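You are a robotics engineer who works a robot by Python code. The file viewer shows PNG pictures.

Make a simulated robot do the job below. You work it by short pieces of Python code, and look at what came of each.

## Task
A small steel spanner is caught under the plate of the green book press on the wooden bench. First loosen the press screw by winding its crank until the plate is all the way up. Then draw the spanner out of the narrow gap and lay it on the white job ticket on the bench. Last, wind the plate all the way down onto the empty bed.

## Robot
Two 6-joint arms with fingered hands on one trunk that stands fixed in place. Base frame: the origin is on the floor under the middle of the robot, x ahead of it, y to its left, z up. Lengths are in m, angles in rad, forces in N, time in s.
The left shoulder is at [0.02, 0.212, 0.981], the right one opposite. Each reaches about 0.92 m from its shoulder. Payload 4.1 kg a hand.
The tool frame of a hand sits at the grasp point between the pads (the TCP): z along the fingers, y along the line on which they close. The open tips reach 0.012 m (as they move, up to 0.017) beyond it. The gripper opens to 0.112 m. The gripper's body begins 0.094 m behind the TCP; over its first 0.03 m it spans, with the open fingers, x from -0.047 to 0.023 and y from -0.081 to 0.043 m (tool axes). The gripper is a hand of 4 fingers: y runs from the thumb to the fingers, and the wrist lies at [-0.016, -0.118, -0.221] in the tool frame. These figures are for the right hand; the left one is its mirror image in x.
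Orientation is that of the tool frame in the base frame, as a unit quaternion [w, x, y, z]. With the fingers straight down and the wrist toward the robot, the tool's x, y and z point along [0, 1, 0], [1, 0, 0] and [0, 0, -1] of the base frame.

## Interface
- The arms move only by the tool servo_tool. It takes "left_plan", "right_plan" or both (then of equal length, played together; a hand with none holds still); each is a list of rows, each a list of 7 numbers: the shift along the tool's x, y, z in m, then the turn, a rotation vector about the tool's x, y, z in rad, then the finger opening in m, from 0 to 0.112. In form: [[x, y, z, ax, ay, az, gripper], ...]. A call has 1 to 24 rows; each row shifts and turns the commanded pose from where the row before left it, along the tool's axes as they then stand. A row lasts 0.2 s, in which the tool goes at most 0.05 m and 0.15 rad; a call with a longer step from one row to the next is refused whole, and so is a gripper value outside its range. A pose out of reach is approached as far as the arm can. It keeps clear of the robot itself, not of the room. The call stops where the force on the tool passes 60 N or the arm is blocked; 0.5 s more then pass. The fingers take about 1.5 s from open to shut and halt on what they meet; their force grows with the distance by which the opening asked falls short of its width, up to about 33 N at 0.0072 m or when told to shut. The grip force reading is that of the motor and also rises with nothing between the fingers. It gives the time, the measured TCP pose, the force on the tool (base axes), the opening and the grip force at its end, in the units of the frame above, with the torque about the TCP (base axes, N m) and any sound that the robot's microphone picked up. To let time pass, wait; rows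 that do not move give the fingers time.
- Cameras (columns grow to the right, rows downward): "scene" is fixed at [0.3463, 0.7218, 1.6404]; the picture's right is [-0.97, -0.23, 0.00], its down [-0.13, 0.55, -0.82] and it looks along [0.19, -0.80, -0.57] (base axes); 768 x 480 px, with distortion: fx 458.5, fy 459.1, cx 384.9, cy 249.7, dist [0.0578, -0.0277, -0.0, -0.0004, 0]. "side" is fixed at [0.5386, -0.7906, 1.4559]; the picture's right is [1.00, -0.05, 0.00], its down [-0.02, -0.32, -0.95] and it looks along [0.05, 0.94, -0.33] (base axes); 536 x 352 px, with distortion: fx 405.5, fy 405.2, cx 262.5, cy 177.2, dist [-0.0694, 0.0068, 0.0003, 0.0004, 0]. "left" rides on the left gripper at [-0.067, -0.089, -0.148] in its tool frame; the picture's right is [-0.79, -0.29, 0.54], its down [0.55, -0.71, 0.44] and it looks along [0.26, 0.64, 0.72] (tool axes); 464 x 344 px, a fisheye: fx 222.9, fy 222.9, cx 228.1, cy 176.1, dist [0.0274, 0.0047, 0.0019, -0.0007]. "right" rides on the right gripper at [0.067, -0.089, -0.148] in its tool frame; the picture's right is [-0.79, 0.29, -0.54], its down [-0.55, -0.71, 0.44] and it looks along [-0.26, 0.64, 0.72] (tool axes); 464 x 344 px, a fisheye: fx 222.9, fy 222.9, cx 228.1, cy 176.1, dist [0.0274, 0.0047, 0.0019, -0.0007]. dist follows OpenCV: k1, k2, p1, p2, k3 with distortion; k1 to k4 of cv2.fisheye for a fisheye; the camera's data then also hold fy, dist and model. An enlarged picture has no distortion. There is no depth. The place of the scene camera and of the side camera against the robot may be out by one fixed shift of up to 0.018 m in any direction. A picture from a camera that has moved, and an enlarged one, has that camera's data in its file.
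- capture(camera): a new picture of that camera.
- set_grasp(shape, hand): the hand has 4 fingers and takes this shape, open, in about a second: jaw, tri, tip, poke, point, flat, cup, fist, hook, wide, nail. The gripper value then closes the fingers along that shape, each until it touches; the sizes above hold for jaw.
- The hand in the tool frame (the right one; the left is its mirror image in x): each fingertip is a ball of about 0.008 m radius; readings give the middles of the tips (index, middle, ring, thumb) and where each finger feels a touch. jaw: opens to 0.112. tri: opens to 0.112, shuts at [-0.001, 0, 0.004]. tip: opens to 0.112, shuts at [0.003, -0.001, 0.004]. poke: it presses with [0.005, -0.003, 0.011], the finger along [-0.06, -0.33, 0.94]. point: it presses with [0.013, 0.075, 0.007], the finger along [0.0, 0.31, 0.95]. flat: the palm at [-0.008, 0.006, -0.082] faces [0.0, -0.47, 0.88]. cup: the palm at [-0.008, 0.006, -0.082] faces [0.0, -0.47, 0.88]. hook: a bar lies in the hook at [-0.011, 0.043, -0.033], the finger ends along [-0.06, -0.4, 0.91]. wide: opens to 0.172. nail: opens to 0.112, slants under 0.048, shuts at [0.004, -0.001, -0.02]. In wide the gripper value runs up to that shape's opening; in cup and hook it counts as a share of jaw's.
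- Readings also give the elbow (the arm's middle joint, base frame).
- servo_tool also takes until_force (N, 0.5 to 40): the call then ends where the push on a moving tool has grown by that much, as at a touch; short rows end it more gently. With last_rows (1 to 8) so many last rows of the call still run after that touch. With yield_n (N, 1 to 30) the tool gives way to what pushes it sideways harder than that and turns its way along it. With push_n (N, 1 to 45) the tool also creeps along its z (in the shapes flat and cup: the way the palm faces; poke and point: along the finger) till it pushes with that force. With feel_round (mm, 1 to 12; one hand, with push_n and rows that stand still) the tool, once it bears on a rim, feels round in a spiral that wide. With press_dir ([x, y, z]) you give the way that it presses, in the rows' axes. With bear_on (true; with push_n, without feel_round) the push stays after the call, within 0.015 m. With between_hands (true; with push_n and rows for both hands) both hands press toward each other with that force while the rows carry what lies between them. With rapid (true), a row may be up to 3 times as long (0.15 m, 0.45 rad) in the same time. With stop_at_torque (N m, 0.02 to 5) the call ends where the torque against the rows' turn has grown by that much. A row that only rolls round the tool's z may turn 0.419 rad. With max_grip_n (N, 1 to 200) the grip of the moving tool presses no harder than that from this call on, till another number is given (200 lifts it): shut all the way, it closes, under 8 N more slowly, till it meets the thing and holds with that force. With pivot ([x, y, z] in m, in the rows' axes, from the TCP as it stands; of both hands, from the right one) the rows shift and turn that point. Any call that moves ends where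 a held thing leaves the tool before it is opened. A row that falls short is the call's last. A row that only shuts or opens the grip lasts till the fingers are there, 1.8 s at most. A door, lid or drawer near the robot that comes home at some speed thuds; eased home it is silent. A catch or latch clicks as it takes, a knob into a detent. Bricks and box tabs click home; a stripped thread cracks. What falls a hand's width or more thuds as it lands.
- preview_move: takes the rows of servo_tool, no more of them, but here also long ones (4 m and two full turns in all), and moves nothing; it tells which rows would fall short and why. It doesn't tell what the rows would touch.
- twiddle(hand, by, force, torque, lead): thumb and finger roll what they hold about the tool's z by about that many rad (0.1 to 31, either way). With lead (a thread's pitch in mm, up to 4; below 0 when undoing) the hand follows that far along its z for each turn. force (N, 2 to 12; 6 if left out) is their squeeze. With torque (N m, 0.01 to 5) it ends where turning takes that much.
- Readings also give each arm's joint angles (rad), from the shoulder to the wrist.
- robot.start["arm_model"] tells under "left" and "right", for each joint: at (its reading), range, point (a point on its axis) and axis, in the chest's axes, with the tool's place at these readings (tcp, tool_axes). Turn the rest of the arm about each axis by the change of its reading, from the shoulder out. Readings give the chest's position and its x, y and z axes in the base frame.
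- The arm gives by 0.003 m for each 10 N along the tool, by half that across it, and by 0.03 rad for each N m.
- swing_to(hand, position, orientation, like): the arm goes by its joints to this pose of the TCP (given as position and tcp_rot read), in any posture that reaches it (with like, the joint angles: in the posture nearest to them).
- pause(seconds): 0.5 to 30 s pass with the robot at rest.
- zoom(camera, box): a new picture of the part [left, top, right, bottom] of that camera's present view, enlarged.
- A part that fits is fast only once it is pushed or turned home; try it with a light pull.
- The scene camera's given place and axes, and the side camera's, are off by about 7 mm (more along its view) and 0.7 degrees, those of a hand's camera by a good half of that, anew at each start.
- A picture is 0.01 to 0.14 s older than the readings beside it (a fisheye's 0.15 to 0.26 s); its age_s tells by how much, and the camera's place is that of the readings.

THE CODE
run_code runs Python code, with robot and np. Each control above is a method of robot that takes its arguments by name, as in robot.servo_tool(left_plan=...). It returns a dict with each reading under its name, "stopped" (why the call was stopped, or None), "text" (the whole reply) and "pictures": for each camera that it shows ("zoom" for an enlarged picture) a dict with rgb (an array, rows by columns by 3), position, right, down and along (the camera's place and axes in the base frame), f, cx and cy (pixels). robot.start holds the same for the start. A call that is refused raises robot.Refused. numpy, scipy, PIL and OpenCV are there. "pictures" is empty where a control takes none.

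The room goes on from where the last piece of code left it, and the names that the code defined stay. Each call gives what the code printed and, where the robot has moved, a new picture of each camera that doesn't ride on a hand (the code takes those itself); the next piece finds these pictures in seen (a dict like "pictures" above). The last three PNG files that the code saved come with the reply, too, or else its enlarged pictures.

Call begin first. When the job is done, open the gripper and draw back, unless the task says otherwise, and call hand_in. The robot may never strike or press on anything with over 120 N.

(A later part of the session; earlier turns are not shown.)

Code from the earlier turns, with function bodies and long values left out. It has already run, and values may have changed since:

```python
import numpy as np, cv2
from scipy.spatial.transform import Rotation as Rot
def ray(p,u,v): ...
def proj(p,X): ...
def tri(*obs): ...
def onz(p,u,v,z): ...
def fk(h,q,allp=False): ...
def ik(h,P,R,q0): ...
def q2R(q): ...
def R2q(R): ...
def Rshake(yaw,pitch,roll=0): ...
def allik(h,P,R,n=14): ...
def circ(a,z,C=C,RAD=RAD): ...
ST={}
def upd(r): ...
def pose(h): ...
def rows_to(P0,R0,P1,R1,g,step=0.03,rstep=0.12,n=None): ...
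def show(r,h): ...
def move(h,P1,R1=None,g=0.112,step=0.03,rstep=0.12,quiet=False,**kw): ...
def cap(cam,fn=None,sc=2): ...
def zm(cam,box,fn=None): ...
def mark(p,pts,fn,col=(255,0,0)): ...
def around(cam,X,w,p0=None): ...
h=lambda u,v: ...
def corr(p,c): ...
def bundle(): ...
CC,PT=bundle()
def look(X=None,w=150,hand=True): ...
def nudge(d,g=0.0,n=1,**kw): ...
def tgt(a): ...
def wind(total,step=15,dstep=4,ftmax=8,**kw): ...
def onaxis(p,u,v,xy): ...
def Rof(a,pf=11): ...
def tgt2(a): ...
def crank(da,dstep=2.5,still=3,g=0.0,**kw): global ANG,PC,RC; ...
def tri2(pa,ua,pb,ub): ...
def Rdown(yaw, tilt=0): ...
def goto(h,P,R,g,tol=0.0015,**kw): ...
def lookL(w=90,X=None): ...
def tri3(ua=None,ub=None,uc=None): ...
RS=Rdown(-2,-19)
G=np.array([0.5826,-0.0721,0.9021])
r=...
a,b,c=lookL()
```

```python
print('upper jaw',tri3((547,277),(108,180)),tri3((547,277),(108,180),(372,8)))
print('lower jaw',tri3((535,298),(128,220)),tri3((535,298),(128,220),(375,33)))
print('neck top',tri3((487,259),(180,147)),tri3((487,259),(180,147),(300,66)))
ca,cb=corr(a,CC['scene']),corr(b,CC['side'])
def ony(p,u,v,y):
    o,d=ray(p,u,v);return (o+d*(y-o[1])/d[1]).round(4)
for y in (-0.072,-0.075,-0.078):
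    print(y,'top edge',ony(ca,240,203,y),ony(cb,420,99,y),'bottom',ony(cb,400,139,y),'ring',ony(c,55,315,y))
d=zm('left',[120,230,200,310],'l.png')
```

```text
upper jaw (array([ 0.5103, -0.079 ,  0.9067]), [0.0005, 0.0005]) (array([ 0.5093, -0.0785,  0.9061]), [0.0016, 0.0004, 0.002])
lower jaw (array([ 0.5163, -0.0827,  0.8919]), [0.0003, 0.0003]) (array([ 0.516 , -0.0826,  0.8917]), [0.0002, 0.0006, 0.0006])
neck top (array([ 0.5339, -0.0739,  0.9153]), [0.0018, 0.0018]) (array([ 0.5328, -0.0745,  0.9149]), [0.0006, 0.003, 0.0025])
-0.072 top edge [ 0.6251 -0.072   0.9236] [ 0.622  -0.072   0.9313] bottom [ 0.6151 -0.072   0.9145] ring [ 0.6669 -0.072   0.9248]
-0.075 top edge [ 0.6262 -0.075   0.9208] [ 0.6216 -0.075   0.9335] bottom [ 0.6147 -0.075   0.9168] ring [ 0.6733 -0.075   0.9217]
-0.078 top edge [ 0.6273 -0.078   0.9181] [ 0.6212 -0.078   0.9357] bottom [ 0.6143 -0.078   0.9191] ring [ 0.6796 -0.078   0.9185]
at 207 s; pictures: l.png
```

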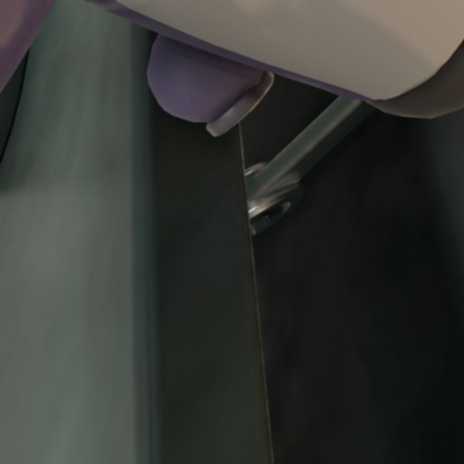

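```python
def st(r): print(np.array(r['left_position']),r['left_finger_gap'],r['left_gripper_force'],r.get('left_mean force'),[r['left_fingertips'][i] for i in (0,1,3)],r.get('left_touch'),r['stopped'])
r=upd(robot.servo_tool(left_plan=[[0,0,0,0,0,0,0.007]]*4,max_grip_n=5));st(r)
def nudgeL(d,g,n=3,rv=(0,0,0),**kw):
    R=pose('left')[1]
    r=upd(robot.servo_tool(left_plan=[[*map(float,R.T@np.array(d)/n),*map(float,R.T@np.array(rv)/n),g]]*n+[[0,0,0,0,0,0,g]]*3,**kw));st(r);return r
r=nudgeL([0,0,0.004],0.007)
r=nudgeL([0,0,0.003],0.007)
a,b,c=lookL()
```

```text
[ 0.5822 -0.0735  0.9021] 0.0049 0.1 [0.11, 0.1, -0.55] [[-0.0074, 0.0091, 0.0043], [0.0115, 0.0072, 0.0024], [0.0, -0.006, 0.001]] [None, None, None, [0.0011, -0.0025, -0.0086]] None
[ 0.5827 -0.0731  0.9073] 0.0055 0.0 [0.04, -0.13, -0.6] [[-0.0074, 0.0091, 0.0043], [0.0109, 0.0072, 0.0031], [-0.0007, -0.0062, 0.0006]] [None, [0.0114, 0.0017, -0.0013], None, [0.0006, -0.0005, -0.0048]] None
[ 0.5842 -0.0744  0.9093] 0.0053 0.0 [0.01, 0.17, -0.68] [[-0.0074, 0.0091, 0.0043], [0.0109, 0.0072, 0.0031], [-0.0013, -0.0062, 0.0014]] [None, [0.0103, 0.001, 0.0002], None, [0.0012, -0.0007, -0.0027]] None
[[ 0.5783 -0.0834  0.9029]
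 [ 0.5953 -0.0819  0.9099]
 [ 0.5909 -0.0504  0.9779]
 [ 0.5836 -0.0682  0.9075]]
at 211 s; pictures: scene, side, a.png, b.png, l.png
```

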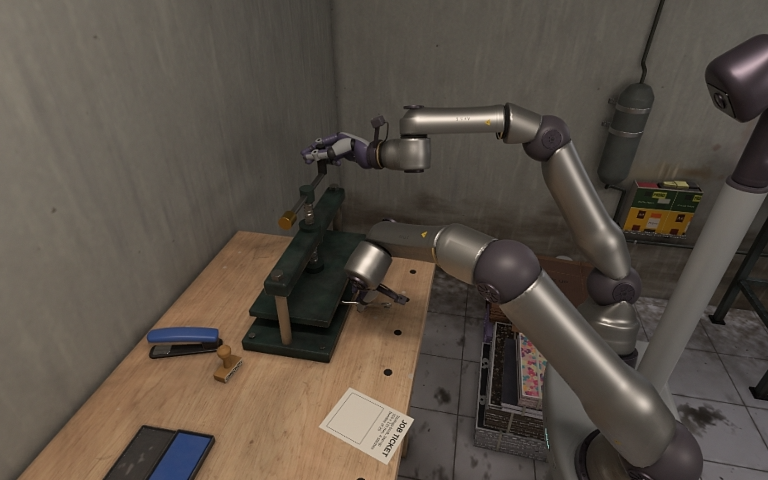

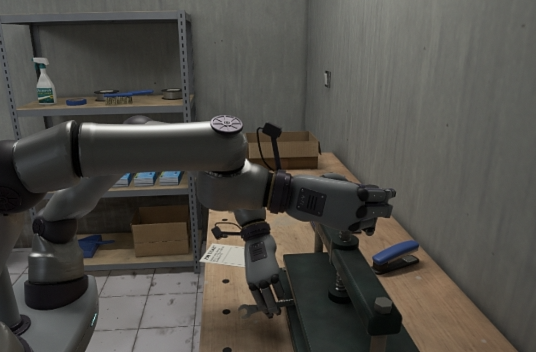

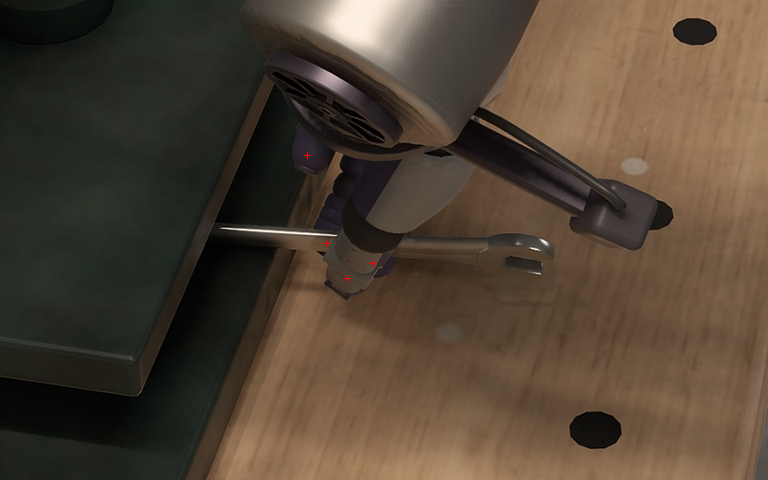

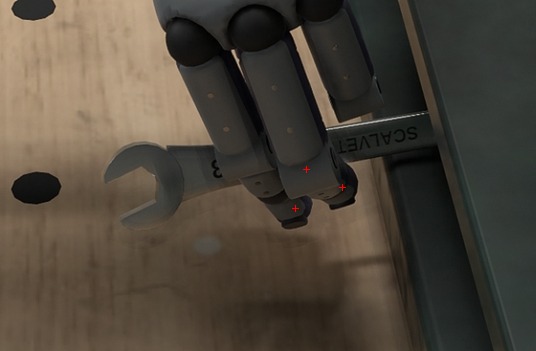

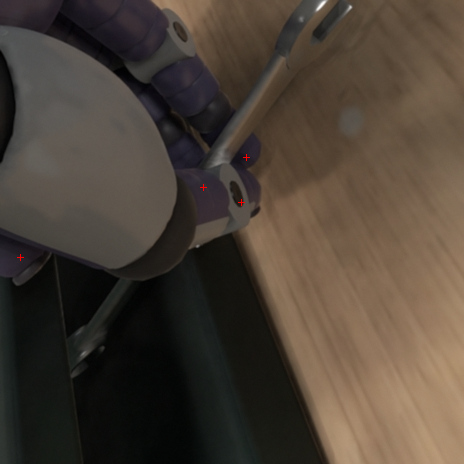

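```python
r=nudgeL([0,0,0.002],0.007)
r=upd(robot.servo_tool(left_plan=[[0,0,0,0,0,0,0.0101]]*4,max_grip_n=5));st(r)
a,b,c=lookL()
```

```text
[ 0.5832 -0.0734  0.9111] 0.0077 0.1 [-0.21, -0.13, -0.5] [[-0.0066, 0.0091, 0.0033], [0.0109, 0.0072, 0.0031], [-0.0007, -0.0043, 0.001]] [None, [0.0096, 0.0013, 0.0003], None, [0.0011, 0.0001, -0.0029]] None
[ 0.5832 -0.0733  0.911 ] 0.0098 0.0 [-0.03, 0.04, -0.63] [[-0.0081, 0.011, 0.0031], [0.0108, 0.0106, 0.003], [0.0004, -0.0075, 0.0018]] [[-0.0074, 0.0067, -0.0018], None, None, [0.0023, -0.0012, -0.001]] None
[[ 0.5762 -0.0841  0.9055]
 [ 0.5941 -0.0842  0.9117]
 [ 0.5899 -0.0493  0.9796]
 [ 0.5844 -0.0658  0.9094]]
at 214 s; pictures: scene, side, a.png, b.png, l.png
```

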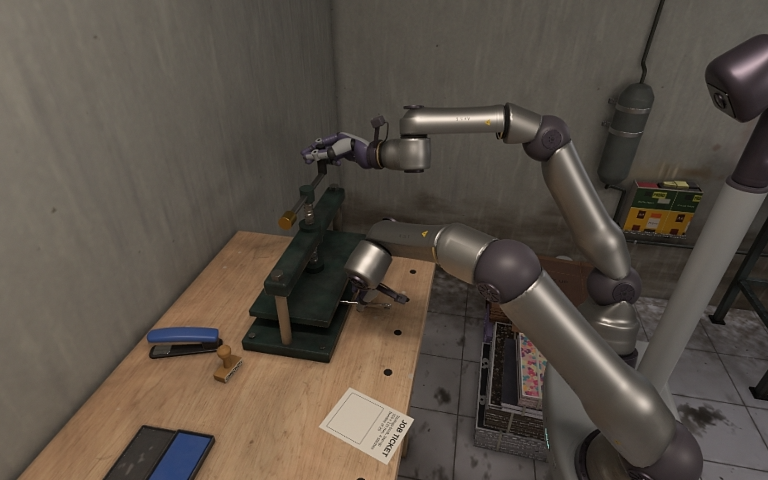

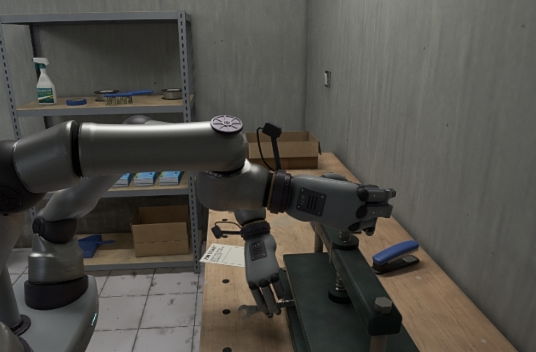

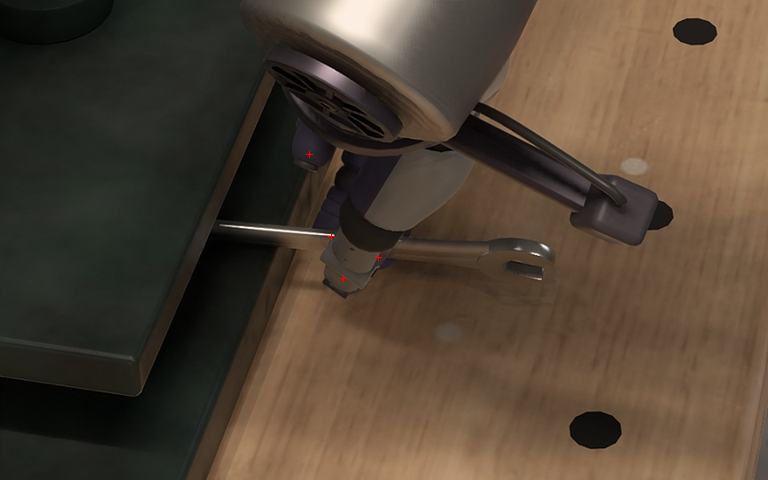

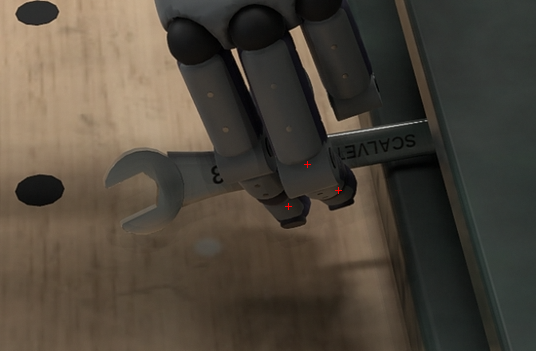

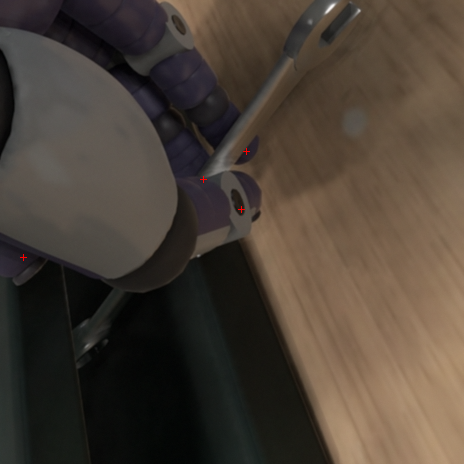

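```python
print('upper jaw',tri3((552,258),(106,179)));print('lower jaw',tri3((541,275),(122,226)),tri3((541,275),(122,226),(357,10)))
print('neck top',tri3((490,243),(182,152)),tri3((490,243),(182,152),(287,53)))
ca,cb=corr(a,CC['scene']),corr(b,CC['side'])
for y in (-0.066,-0.069,-0.072,-0.075):
    print(y,'top edge',ony(ca,230,224,y),ony(cb,415,124,y),'bottom',ony(cb,400,161,y),'ring',ony(c,85,348,y))
```

```text
upper jaw (array([ 0.5107, -0.0839,  0.9195]), [0.0002, 0.0002])
lower jaw (array([ 0.5162, -0.0907,  0.9043]), [0.0002, 0.0002]) (array([ 0.5161, -0.091 ,  0.9045]), [0.0004, 0.0001, 0.0003])
neck top (array([ 0.5354, -0.0794,  0.9259]), [0.0026, 0.0026]) (array([ 0.5345, -0.0803,  0.9258]), [0.0018, 0.0036, 0.0021])
-0.066 top edge [ 0.6263 -0.066   0.9259] [ 0.6239 -0.066   0.9254] bottom [ 0.6187 -0.066   0.9094] ring [ 0.6838 -0.066   0.9155]
-0.069 top edge [ 0.6274 -0.069   0.9232] [ 0.6235 -0.069   0.9276] bottom [ 0.6183 -0.069   0.9117] ring [ 0.6912 -0.069   0.9115]
-0.072 top edge [ 0.6285 -0.072   0.9204] [ 0.6231 -0.072   0.9298] bottom [ 0.618  -0.072   0.9139] ring [ 0.6986 -0.072   0.9074]
-0.075 top edge [ 0.6296 -0.075   0.9177] [ 0.6227 -0.075   0.932 ] bottom [ 0.6176 -0.075   0.9162] ring [ 0.706  -0.075   0.9034]
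at 214 s; pictures: none, as the robot has not moved
```

```python
r=nudgeL([0,0,0],0.0101,n=5,rv=(0,np.radians(3),np.radians(9)))
a,b,c=lookL()
```

```text
[ 0.5843 -0.0733  0.9113] 0.0091 0.0 [0.39, 0.02, -0.57] [[-0.0081, 0.011, 0.0031], [0.0107, 0.0083, 0.0027], [0.0, -0.0068, 0.002]] [[-0.0061, 0.0049, 0.0002], [0.0097, 0.0025, 0.0022], None, [0.0011, -0.0012, -0.0014]] None
[[ 0.5788 -0.0851  0.9062]
 [ 0.5963 -0.0801  0.9117]
 [ 0.5905 -0.0479  0.9795]
 [ 0.584  -0.0665  0.9093]]
at 216 s; pictures: scene, side, a.png, b.png, l.png
```

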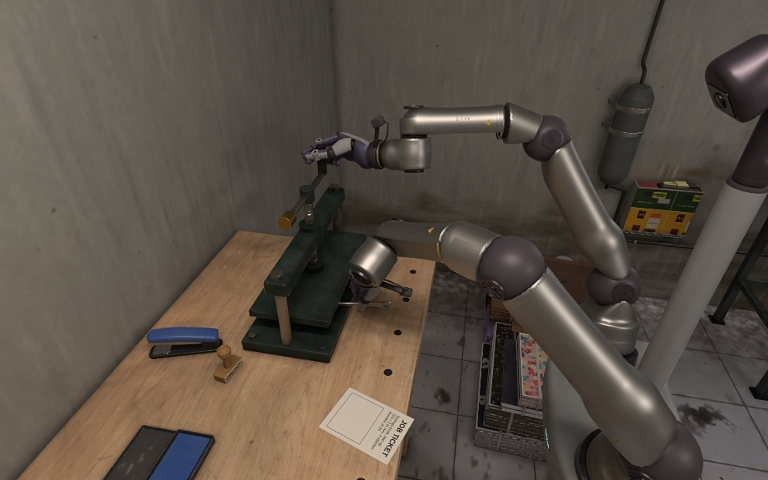

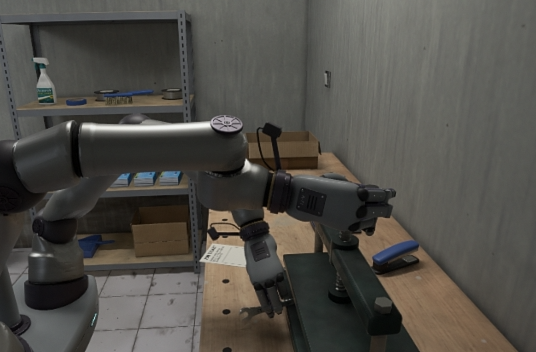

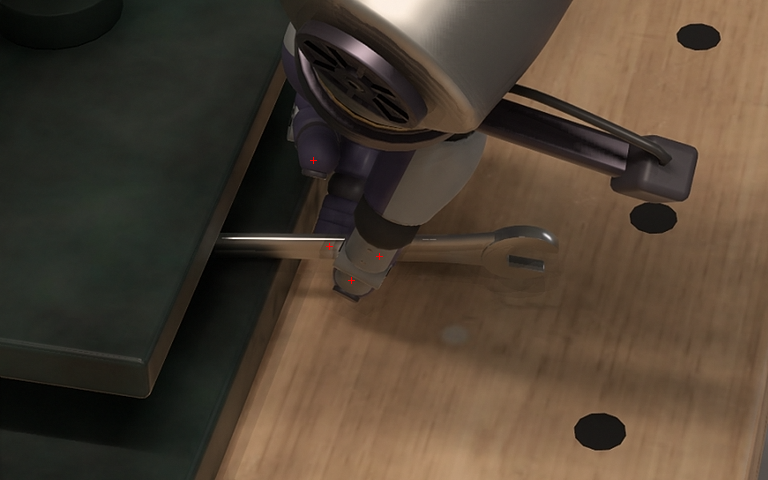

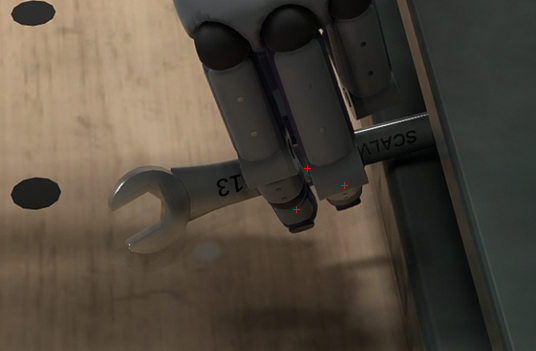

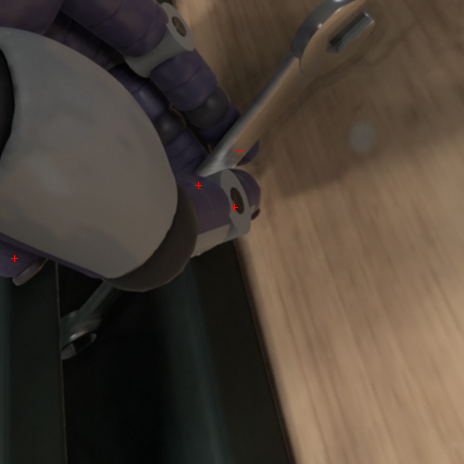

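```python
r=upd(robot.servo_tool(left_plan=[[0,0,0,0,0,0,0.0132]]*4,max_grip_n=5));st(r)
a,b,c=lookL()
```

```text
[ 0.5844 -0.0732  0.9114] 0.0112 0.1 [0.06, -0.11, -0.53] [[-0.0065, 0.0123, 0.0039], [0.0104, 0.0108, 0.0031], [-0.0005, -0.0092, 0.0023]] None None
[[ 0.5808 -0.0861  0.9059]
 [ 0.5965 -0.0825  0.9113]
 [ 0.5906 -0.0478  0.9796]
 [ 0.5834 -0.0641  0.909 ]]
at 217 s; pictures: scene, side, a.png, b.png, l.png
```

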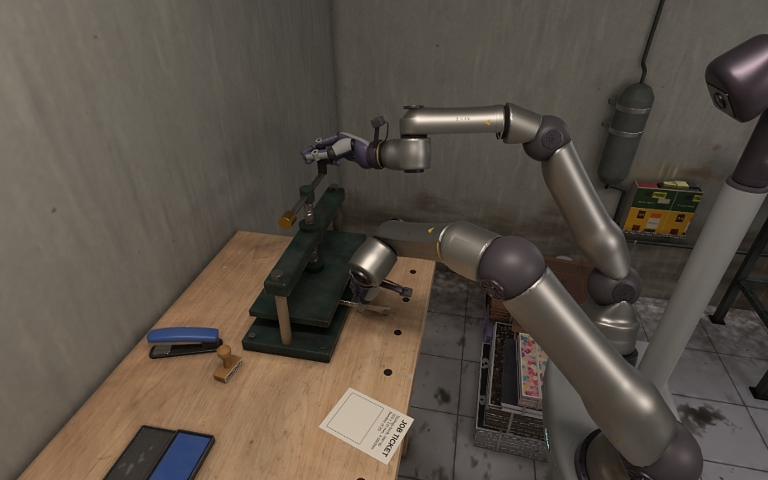

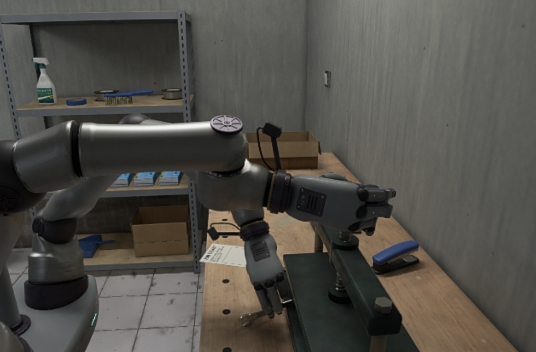

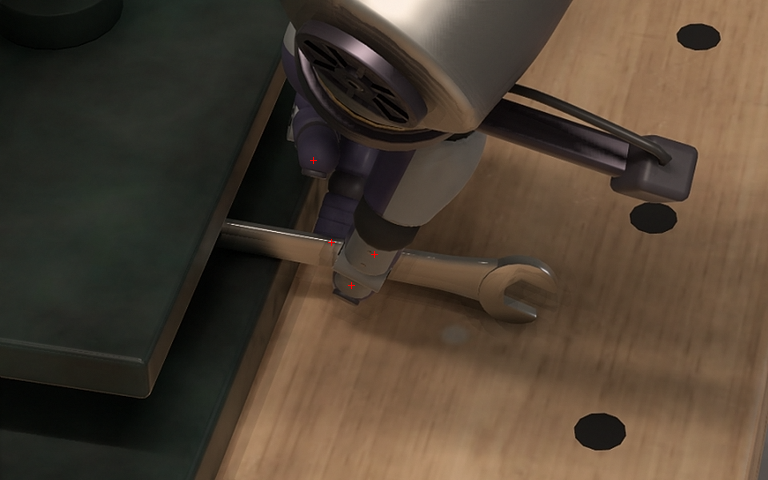

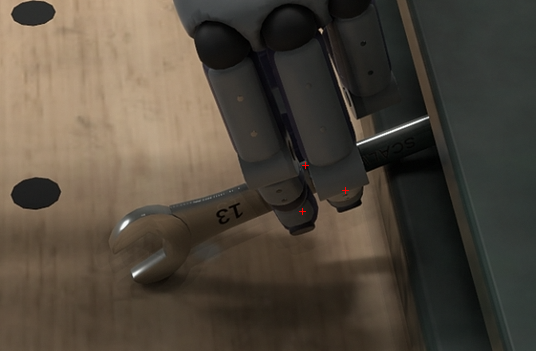

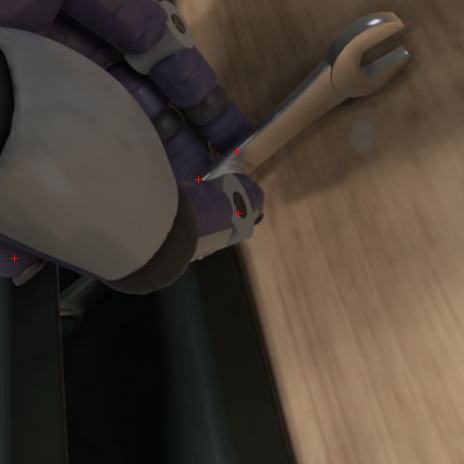

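```python
print('upper jaw',tri3((557,280),(110,235)));print('lower jaw',tri3((535,315),(133,278)),tri3((535,315),(133,278),(407,52)))
print('neck top',tri3((497,262),(172,207)),tri3((497,262),(172,207),(328,63)))
ca,cb=corr(a,CC['scene']),corr(b,CC['side'])
for y in (-0.069,-0.072,-0.075,-0.078):
    print(y,'top',ony(ca,300,232,y),ony(cb,375,139,y),'bottom',ony(ca,300,263,y),'| top',ony(ca,420,253,y),ony(cb,245,186,y),'bottom',ony(ca,420,286,y))
```

```text
upper jaw (array([ 0.5125, -0.0919,  0.9031]), [0.0001, 0.0001])
lower jaw (array([ 0.5204, -0.0916,  0.8842]), [0.0, 0.0]) (array([ 0.5199, -0.0922,  0.8843]), [0.0008, 0.0007, 0.0013])
neck top (array([ 0.5344, -0.0877,  0.9108]), [0.0002, 0.0002]) (array([ 0.5338, -0.0883,  0.9106]), [0.0006, 0.001, 0.0015])
-0.069 top [ 0.6035 -0.069   0.9261] [ 0.6083 -0.069   0.9227] bottom [ 0.6041 -0.069   0.911 ] | top [ 0.5583 -0.069   0.9258] [ 0.5613 -0.069   0.9043] bottom [ 0.5584 -0.069   0.9099]
-0.072 top [ 0.6046 -0.072   0.9234] [ 0.608  -0.072   0.9249] bottom [ 0.6051 -0.072   0.9082] | top [ 0.5591 -0.072   0.9231] [ 0.5612 -0.072   0.9066] bottom [ 0.5593 -0.072   0.9071]
-0.075 top [ 0.6056 -0.075   0.9206] [ 0.6076 -0.075   0.9271] bottom [ 0.6061 -0.075   0.9054] | top [ 0.56   -0.075   0.9203] [ 0.5611 -0.075   0.9089] bottom [ 0.5601 -0.075   0.9043]
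-0.078 top [ 0.6066 -0.078   0.9179] [ 0.6073 -0.078   0.9293] bottom [ 0.6071 -0.078   0.9026] | top [ 0.5608 -0.078   0.9176] [ 0.5609 -0.078   0.9112] bottom [ 0.561  -0.078   0.9015]
at 217 s; pictures: none, as the robot has not moved
```

```python
r=nudgeL([0,-0.001,0.003],0.0132)
r=upd(robot.servo_tool(left_plan=[[0,0,0,0,0,0,0.0]]*4,max_grip_n=7));st(r)
r=upd(robot.servo_tool(left_plan=[[0,0,0,0,0,0,0.0]]*4,max_grip_n=12));st(r)
a,b,c=lookL()
```

```text
[ 0.5848 -0.0742  0.9148] 0.0113 0.0 [-0.07, 0.06, -0.23] [[-0.0065, 0.0123, 0.0039], [0.0104, 0.0108, 0.0031], [-0.0005, -0.0092, 0.0023]] None None
[ 0.5847 -0.0743  0.9149] 0.0001 7.1 [-0.27, -0.23, 0.19] [[-0.0066, 0.0088, 0.0052], [0.0104, 0.0075, 0.0045], [-0.0003, -0.0097, 0.0027]] [[-0.0068, 0.0035, 0.0052], [0.0106, 0.0021, 0.0042], None, [0.0001, -0.0025, 0.0046]] None
[ 0.5847 -0.0743  0.9148] 0.0002 12.3 [-0.27, -0.11, -0.01] [[-0.0074, 0.008, 0.0051], [0.0104, 0.0075, 0.0045], [-0.0004, -0.0081, 0.0032]] [[-0.0066, 0.0029, 0.0039], [0.0106, 0.0018, 0.0038], None, [0.0002, -0.0014, 0.0035]] None
[[ 0.58   -0.083   0.9079]
 [ 0.5968 -0.0803  0.9134]
 [ 0.59   -0.0491  0.9824]
 [ 0.5842 -0.0662  0.9116]]
at 220 s; pictures: scene, side, a.png, b.png, l.png
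```

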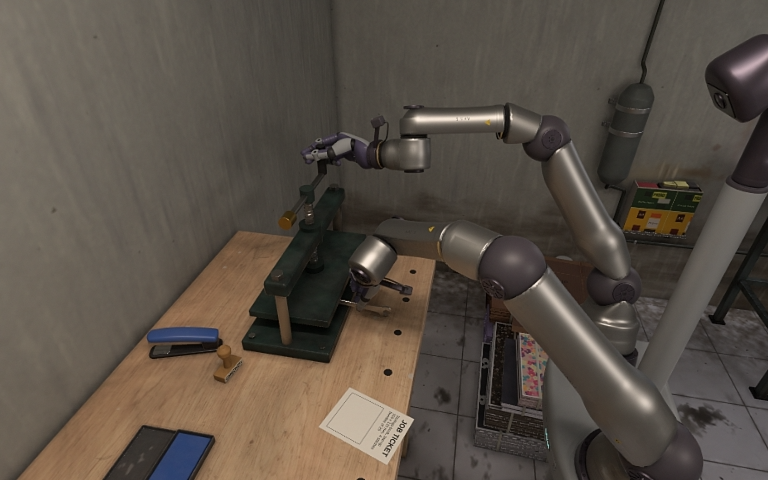

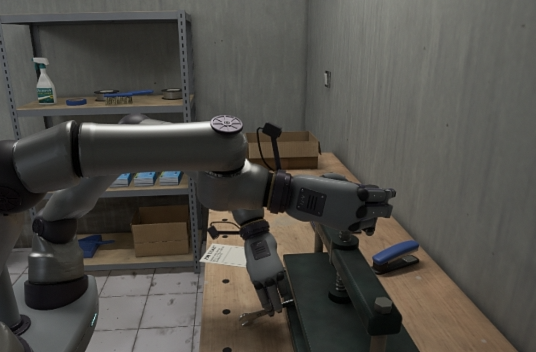

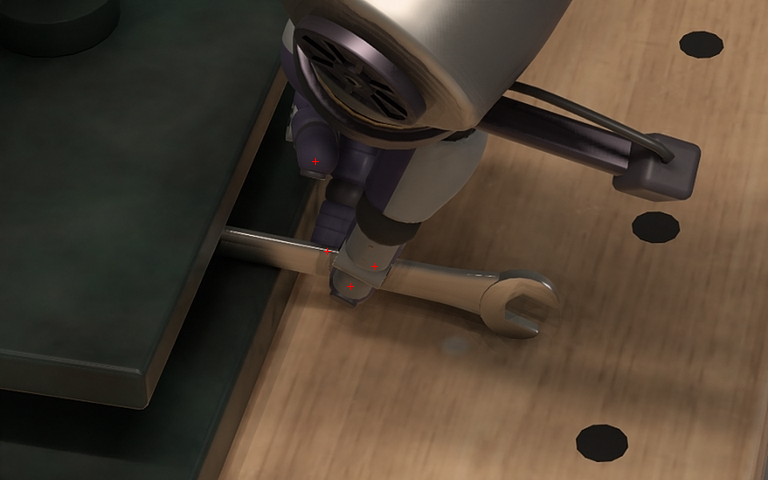

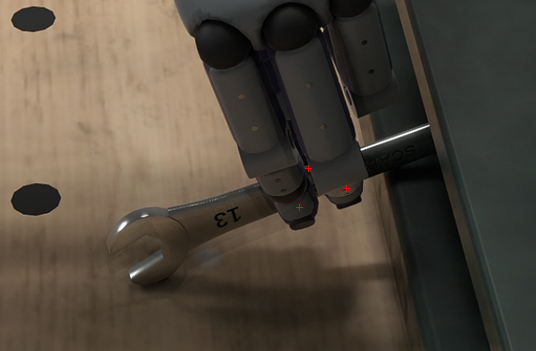

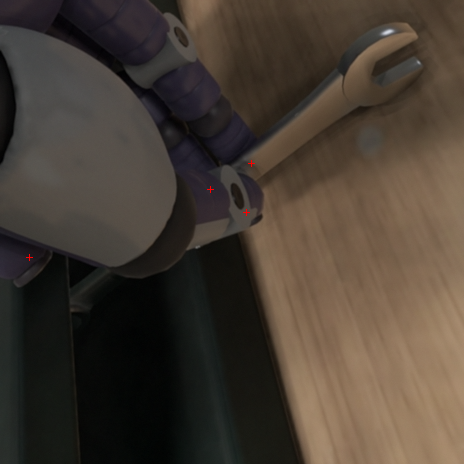

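```python
ax=np.array([-np.sin(np.radians(10)),np.cos(np.radians(10)),0])
r=nudgeL([-0.02,0,0.002],0.0,n=6,rv=ax*np.radians(3),until_force=3,max_grip_n=14)
if not r['stopped']: r=nudgeL([-0.02,0,0.011],0.0,n=6,rv=ax*np.radians(8),until_force=3)
a,b,c=lookL(w=110)
```

```text
[ 0.5639 -0.0754  0.9168] 0.0001 14.4 [0.01, -0.3, -0.16] [[-0.0074, 0.008, 0.0051], [0.0111, 0.0063, 0.004], [-0.0004, -0.0081, 0.0032]] [[-0.0065, 0.0029, 0.0042], [0.0112, 0.0021, 0.0042], None, [0.0001, -0.0018, 0.0045]] None
[ 0.5436 -0.0743  0.9279] 0.0001 14.4 [0.34, 0.17, -0.62] [[-0.0074, 0.008, 0.0051], [0.0111, 0.0063, 0.004], [-0.0004, -0.0081, 0.0032]] [[-0.0067, 0.0028, 0.0036], [0.0113, 0.0022, 0.0046], None, [-0.0002, -0.0019, 0.0034]] None
[[ 0.5377 -0.0832  0.9223]
 [ 0.5557 -0.0792  0.9249]
 [ 0.5617 -0.0467  0.9923]
 [ 0.5425 -0.0663  0.9246]]
at 224 s; pictures: scene, side, a.png, b.png, l.png
```

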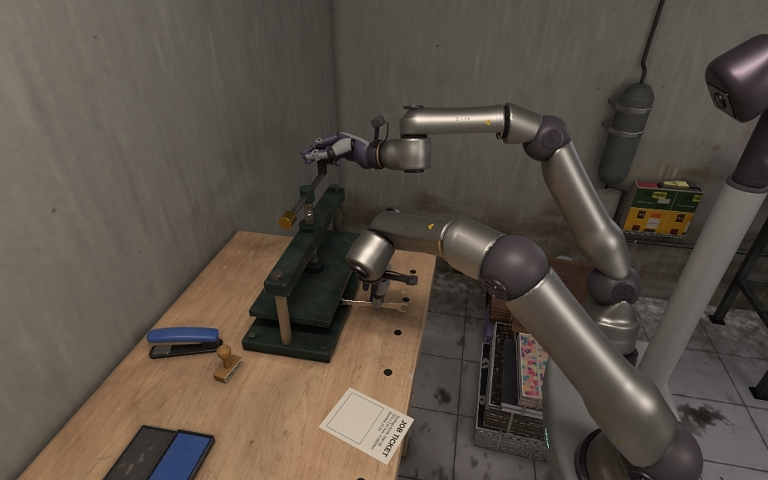

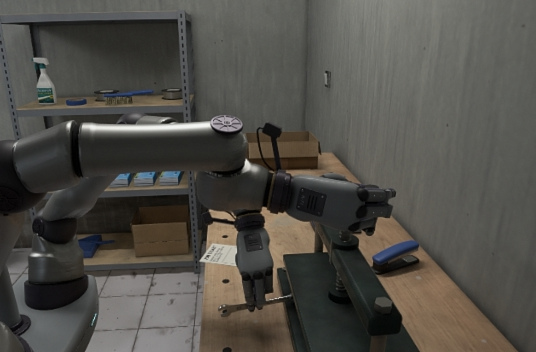

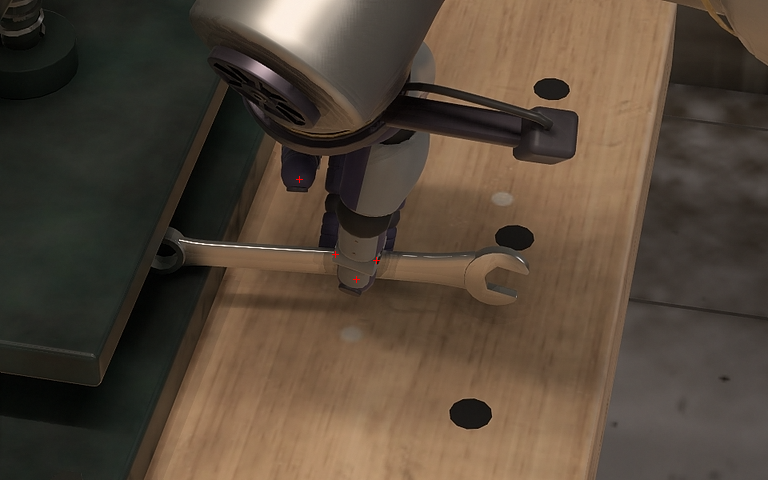

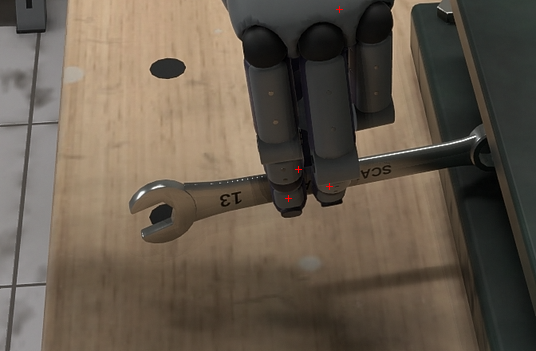

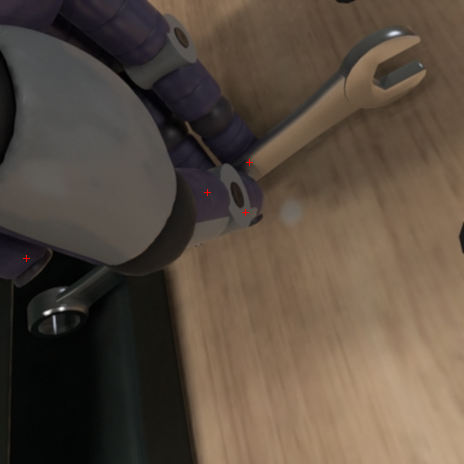

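```python
r=nudgeL([-0.055,0,0.0],0.0,n=10,until_force=3)
if not r['stopped']: r=nudgeL([0,0,0.03],0.0,n=5)
a,b,c=lookL(w=120)
print(pose('left')[1])
```

```text
[ 0.4893 -0.0752  0.9289] 0.0001 14.2 [0.07, 0.27, -1.18] [[-0.0077, 0.0081, 0.004], [0.0111, 0.0063, 0.004], [-0.0004, -0.0081, 0.0032]] [[-0.0069, 0.0017, 0.0034], [0.0117, 0.0021, 0.0049], None, [-0.0003, -0.0024, 0.004]] None
[ 0.4908 -0.0755  0.9579] 0.0001 14.1 [0.0, 0.15, -1.07] [[-0.0077, 0.0081, 0.004], [0.0111, 0.0063, 0.004], [-0.0004, -0.0081, 0.0032]] [[-0.0071, 0.0017, 0.004], [0.01, 0.0022, 0.0037], None, [-0.0003, -0.0019, 0.0041]] None
[[ 0.4845 -0.0845  0.9534]
 [ 0.5029 -0.0804  0.9549]
 [ 0.5089 -0.0479  1.0223]
 [ 0.4897 -0.0675  0.9546]]
[[ 0.9885  0.1252  0.0844]
 [ 0.1261 -0.992  -0.0047]
 [ 0.0831  0.0153 -0.9964]]
at 229 s; pictures: scene, side, a.png, b.png, l.png
```

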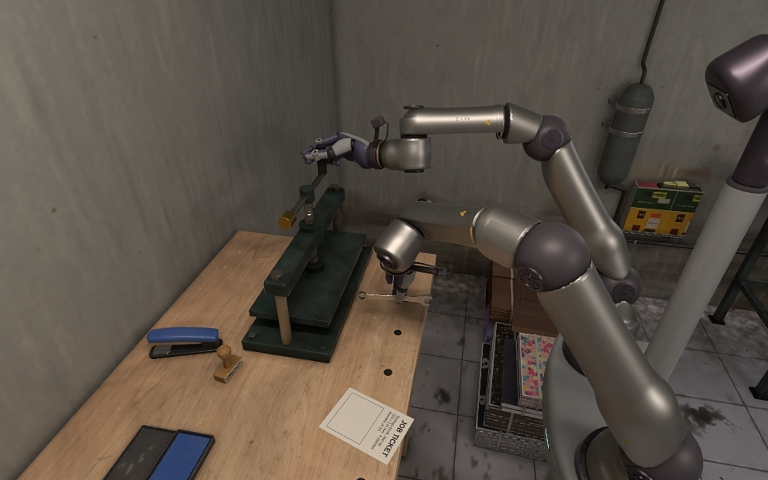

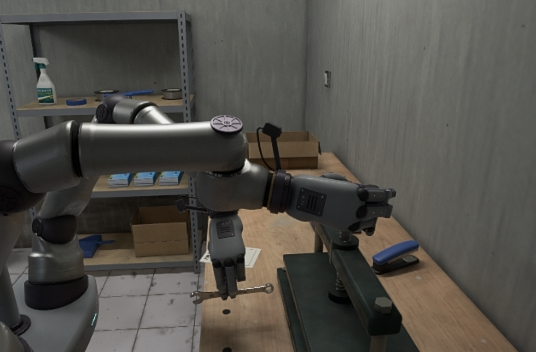

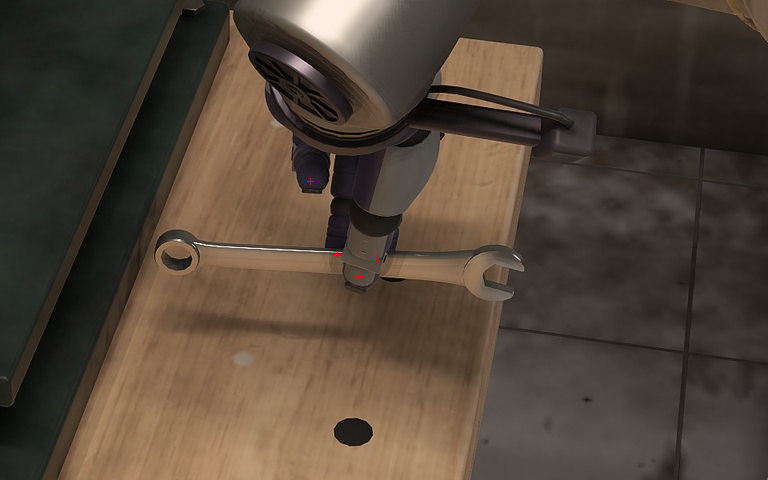

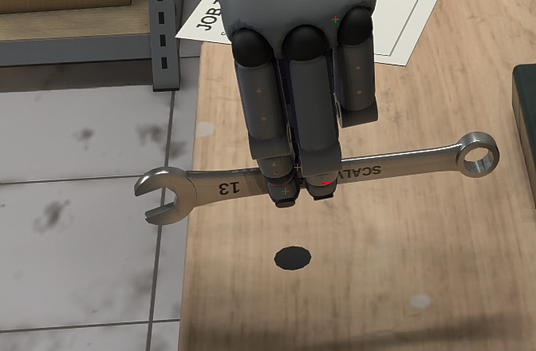

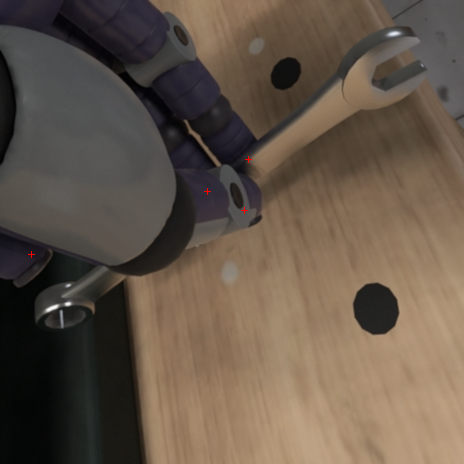

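```python
P,R=pose('left')
ring=tri3((177,253),(478,156));head=tri3((494,274),(166,197));tip1=tri3((524,266),(135,187));tip2=tri3((513,294),(147,218));print(ring,head,tip1,tip2)
rT=R.T@(ring[0]-P);hT=R.T@(head[0]-P);print(rT,hT,R.T@(tip1[0]-P),R.T@(tip2[0]-P))
u=(rT-hT)/np.linalg.norm(rT-hT);midT=((rT+0.011*u)+(hT-0.014*u))/2;print(u,midT,np.linalg.norm(rT-hT)+0.025)
# spanner frame in the tool: u along, w down-edge
w=np.array([0,0,1.])-u*u[2];w/=np.linalg.norm(w);v=np.cross(w,u);Fs=np.stack([u,v,w],1)
def Rplace(yaw,lean,slope):
    # spanner axis at yaw, ring end lower by slope, top leaning to the finger side
    Fw=Rot.from_euler('z',yaw,degrees=True).as_matrix()@Rot.from_euler('y',slope,degrees=True).as_matrix()@Rot.from_euler('x',lean,degrees=True).as_matrix()@np.diag([1.,-1,-1])
    return Fw@Fs.T
RP=Rplace(-50,22,1.0);print(RP)
dn=Rot.from_euler('z',-50,degrees=True).apply([0,-1,0])
MID=np.array([0.4895,0.2059,0.883+0.0135])-0.008*dn+[0.002,-0.002,0]
PP=MID-RP@midT;print(PP)
q=np.array(ST['left_joint angles'])
Pa=np.array([0.47,0.06,0.99])
for Pw,Rw in [(Pa,Rplace(-15,10,0)),(PP+[0,0,0.06],RP),(PP,RP)]:
    q,e=ik('left',Pw,Rw,q);pts=fk('left',q,True)[2];print(Pw,q.round(2),round(e,4),'elbow',pts[3],'wrist',pts[5])
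```

```text
(array([ 0.5759, -0.0629,  0.9543]), [0.0001, 0.0001]) (array([ 0.4293, -0.086 ,  0.9533]), [0.0002, 0.0002]) (array([ 0.4157, -0.0872,  0.9601]), [0.0001, 0.0001]) (array([ 0.4199, -0.0866,  0.9426]), [0.0003, 0.0003])
[ 0.0854 -0.0019  0.0107] [-0.0625  0.0026 -0.0006] [-0.0755  0.0022 -0.0085] [-0.0728  0.0019  0.0093]
[ 0.9966 -0.0306  0.0759] [0.01   0.0004 0.005 ] 0.17341216257436579
[[ 0.5976 -0.7332  0.3246]
 [-0.8007 -0.5667  0.1943]
 [ 0.0415 -0.376  -0.9257]]
[0.4904 0.2163 0.9008]
[0.47 0.06 0.99] [-0.45  0.56  0.    1.43  0.15  1.18 -1.49] 0.0 elbow [0.225  0.2205 1.2919] wrist [0.4932 0.1337 1.2293]
[0.4904 0.2163 0.9608] [-0.25  0.54  0.    1.46 -0.11  1.36 -2.18] 0.0 elbow [0.2351 0.2618 1.281 ] wrist [0.5152 0.227  1.2109]
[0.4904 0.2163 0.9008] [-0.21  0.59  0.    1.58 -0.12  1.19 -2.2 ] 0.0 elbow [0.2515 0.2632 1.2683] wrist [0.5152 0.227  1.1509]
at 229 s; pictures: none, as the robot has not moved
```

```python
r=move('left',Pa,Rplace(-15,10,0),g=0.0,step=0.015,rstep=0.06)
r=goto('left',PP+[0,0,0.03],RP,0.0,step=0.015,rstep=0.06)
print(r.get('left_touch'))
a,b,c=lookL(w=120)
```

```text
t 231.5 stop None P [0.4692, 0.0593, 0.9923] F [-0.5, -0.2, -0.8] M [-0.01, 0.0, 0.01] gap 0.0001 gf 14.3
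t 235.3 stop None P [0.4879, 0.2169, 0.9303] F [0.4, 0.8, -0.5] M [0.0, 0.0, 0.03] gap 0.0001 gf 13.9
[[-0.0066, 0.0014, 0.0043], [0.0103, 0.0015, 0.0032], None, [-0.0003, -0.0017, 0.0036]]
[[0.4787 0.2192 0.9232]
 [0.4908 0.2051 0.9248]
 [0.5011 0.1973 0.9987]
 [0.4946 0.2225 0.9304]]
at 235 s; pictures: scene, side, a.png, b.png, l.png
```

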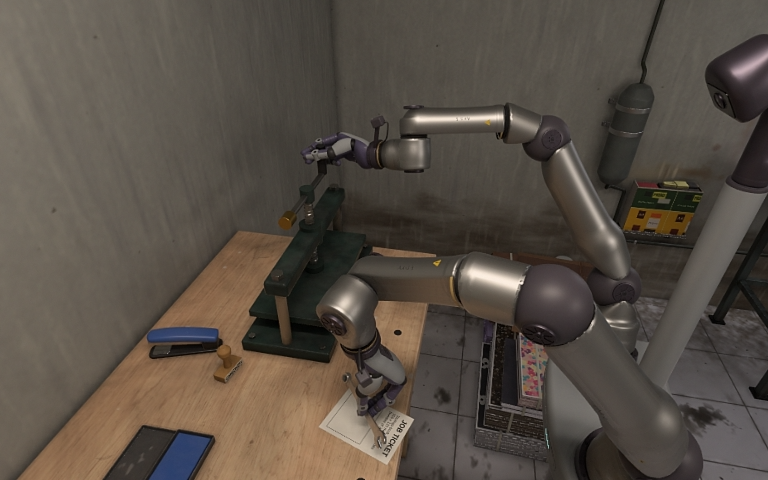

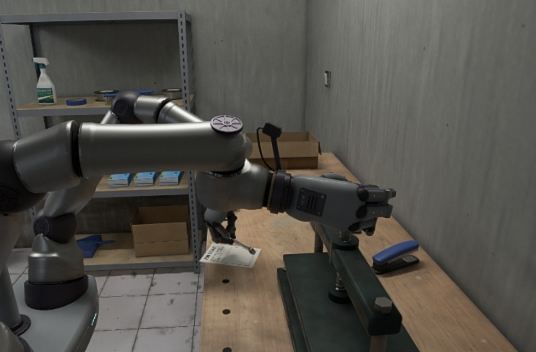

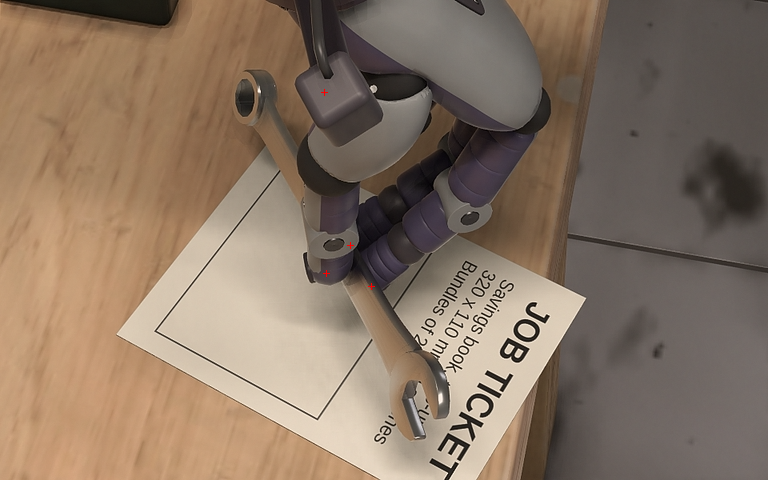

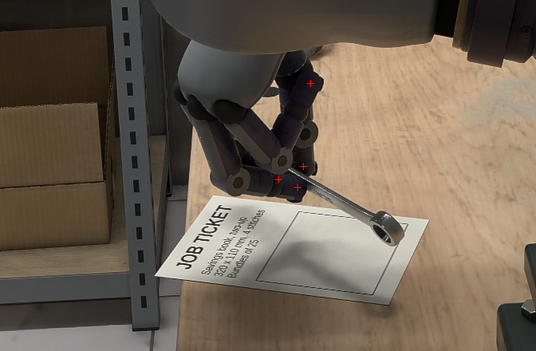

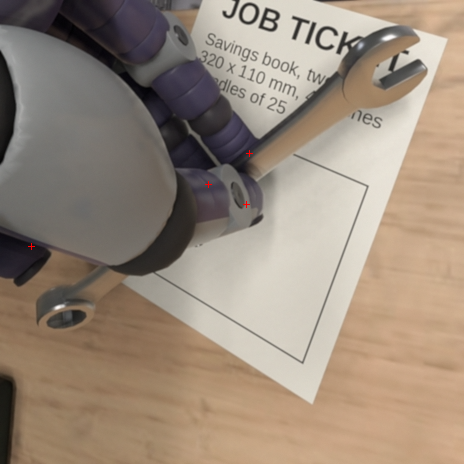

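```python
r=nudgeL([0.001,0,-0.02],0.0,n=5,until_force=2)
if not r['stopped']: r=nudgeL([0,0,-0.018],0.0,n=18,until_force=1.5)
r=upd(robot.pause(seconds=0.5));st(r)
a,b,c=lookL(w=120)
```

```text
[0.489  0.2159 0.911 ] 0.0001 13.9 [0.4, -0.11, -0.97] [[-0.0077, 0.0081, 0.004], [0.0109, 0.0067, 0.0038], [-0.0004, -0.0081, 0.0032]] [[-0.0065, 0.0019, 0.0045], [0.0116, 0.0022, 0.0042], None, [-0.0006, -0.0025, 0.004]] None
[0.4881 0.2169 0.8995] 0.0002 14.2 None [[-0.0075, 0.0067, 0.0041], [0.0109, 0.0067, 0.0038], [-0.0004, -0.0081, 0.0032]] [[-0.0069, 0.0019, 0.0048], [0.0114, 0.0009, 0.0038], None, [0.0008, -0.0016, 0.0037]] stopped in row 14 (left hand): the force on the tool changed by as much as was asked; the commanded pose now lies on the row's line, as far along as the tool got
[0.4881 0.2169 0.8995] 0.0002 13.8 [0.45, 0.1, -0.03] [[-0.0075, 0.0067, 0.0041], [0.0109, 0.0067, 0.0038], [-0.0004, -0.0081, 0.0032]] [[-0.0068, 0.0022, 0.0039], [0.0109, 0.0023, 0.0043], None, [0.0006, -0.0028, 0.0047]] None
[[0.48   0.2199 0.8929]
 [0.4909 0.2051 0.8939]
 [0.5014 0.1971 0.9678]
 [0.4948 0.2224 0.8995]]
at 241 s; pictures: scene, side, a.png, b.png, l.png
```

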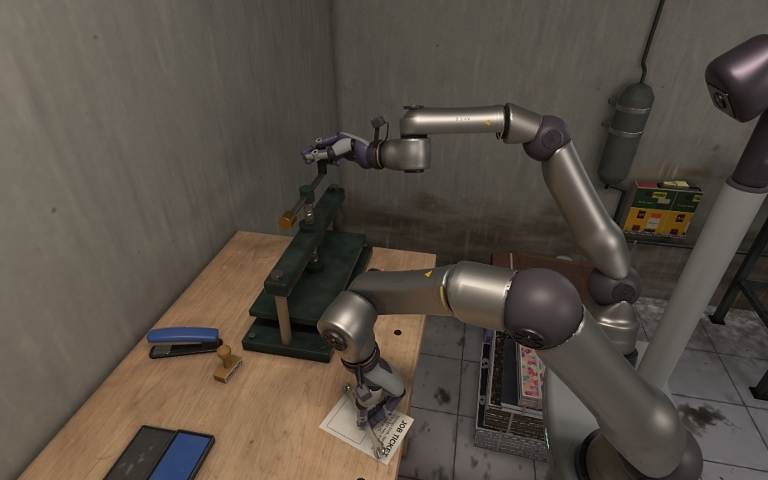

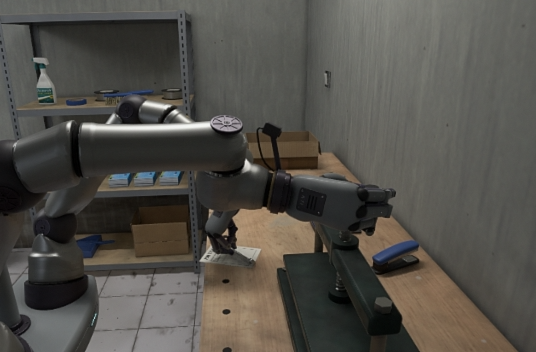

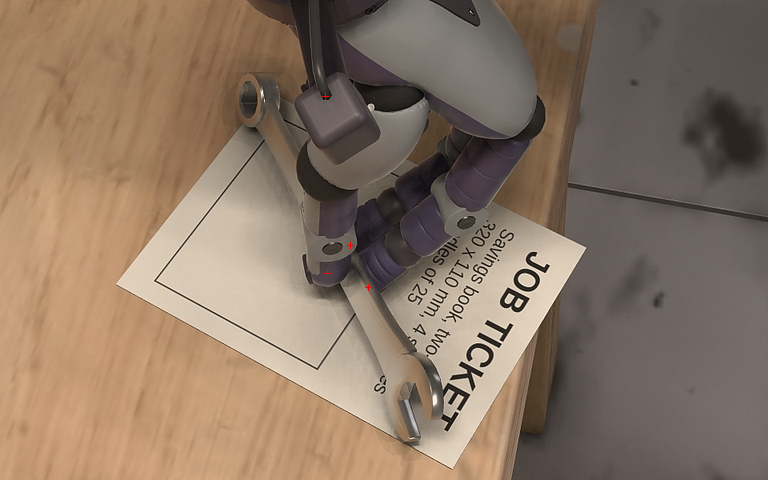

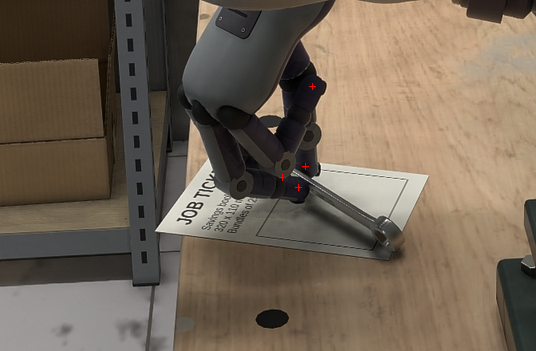

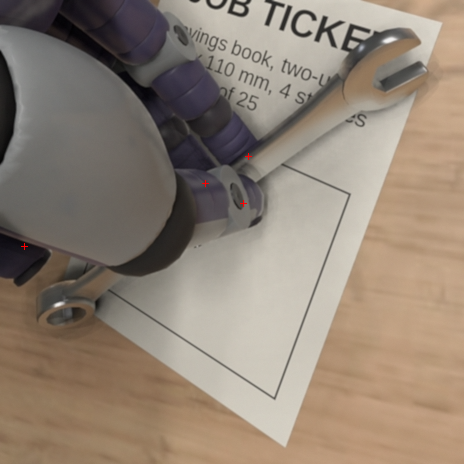

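```python
P,R=pose('left')
rows=[]
for g in (0.008,0.012,0.016,0.020,0.024,0.028,0.032,0.036,0.04,0.044):
    rows.append([*map(float,R.T@np.array([0,0,0.0009])),0,0,0,g]);rows.append([0,0,0,0,0,0,g])
r=upd(robot.servo_tool(left_plan=rows+[[0,0,0,0,0,0,0.044]]*3));st(r)
print([l for l in r['text'].split('\n') if not l.startswith(('left','right','chest'))])
a,b,c=lookL(w=120)
```

```text
[0.4894 0.2162 0.9072] 0.0429 0.1 [-0.2, -0.15, -0.33] [[-0.0097, 0.0303, 0.0048], [0.0104, 0.0305, 0.0042], [0.0005, -0.0295, 0.0033]] None None
['clock: 248.0']
[[0.4629 0.2077 0.891 ]
 [0.4746 0.1914 0.8923]
 [0.507  0.1985 0.9591]
 [0.5124 0.2332 0.9152]]
at 248 s; pictures: scene, side, a.png, b.png, l.png
```

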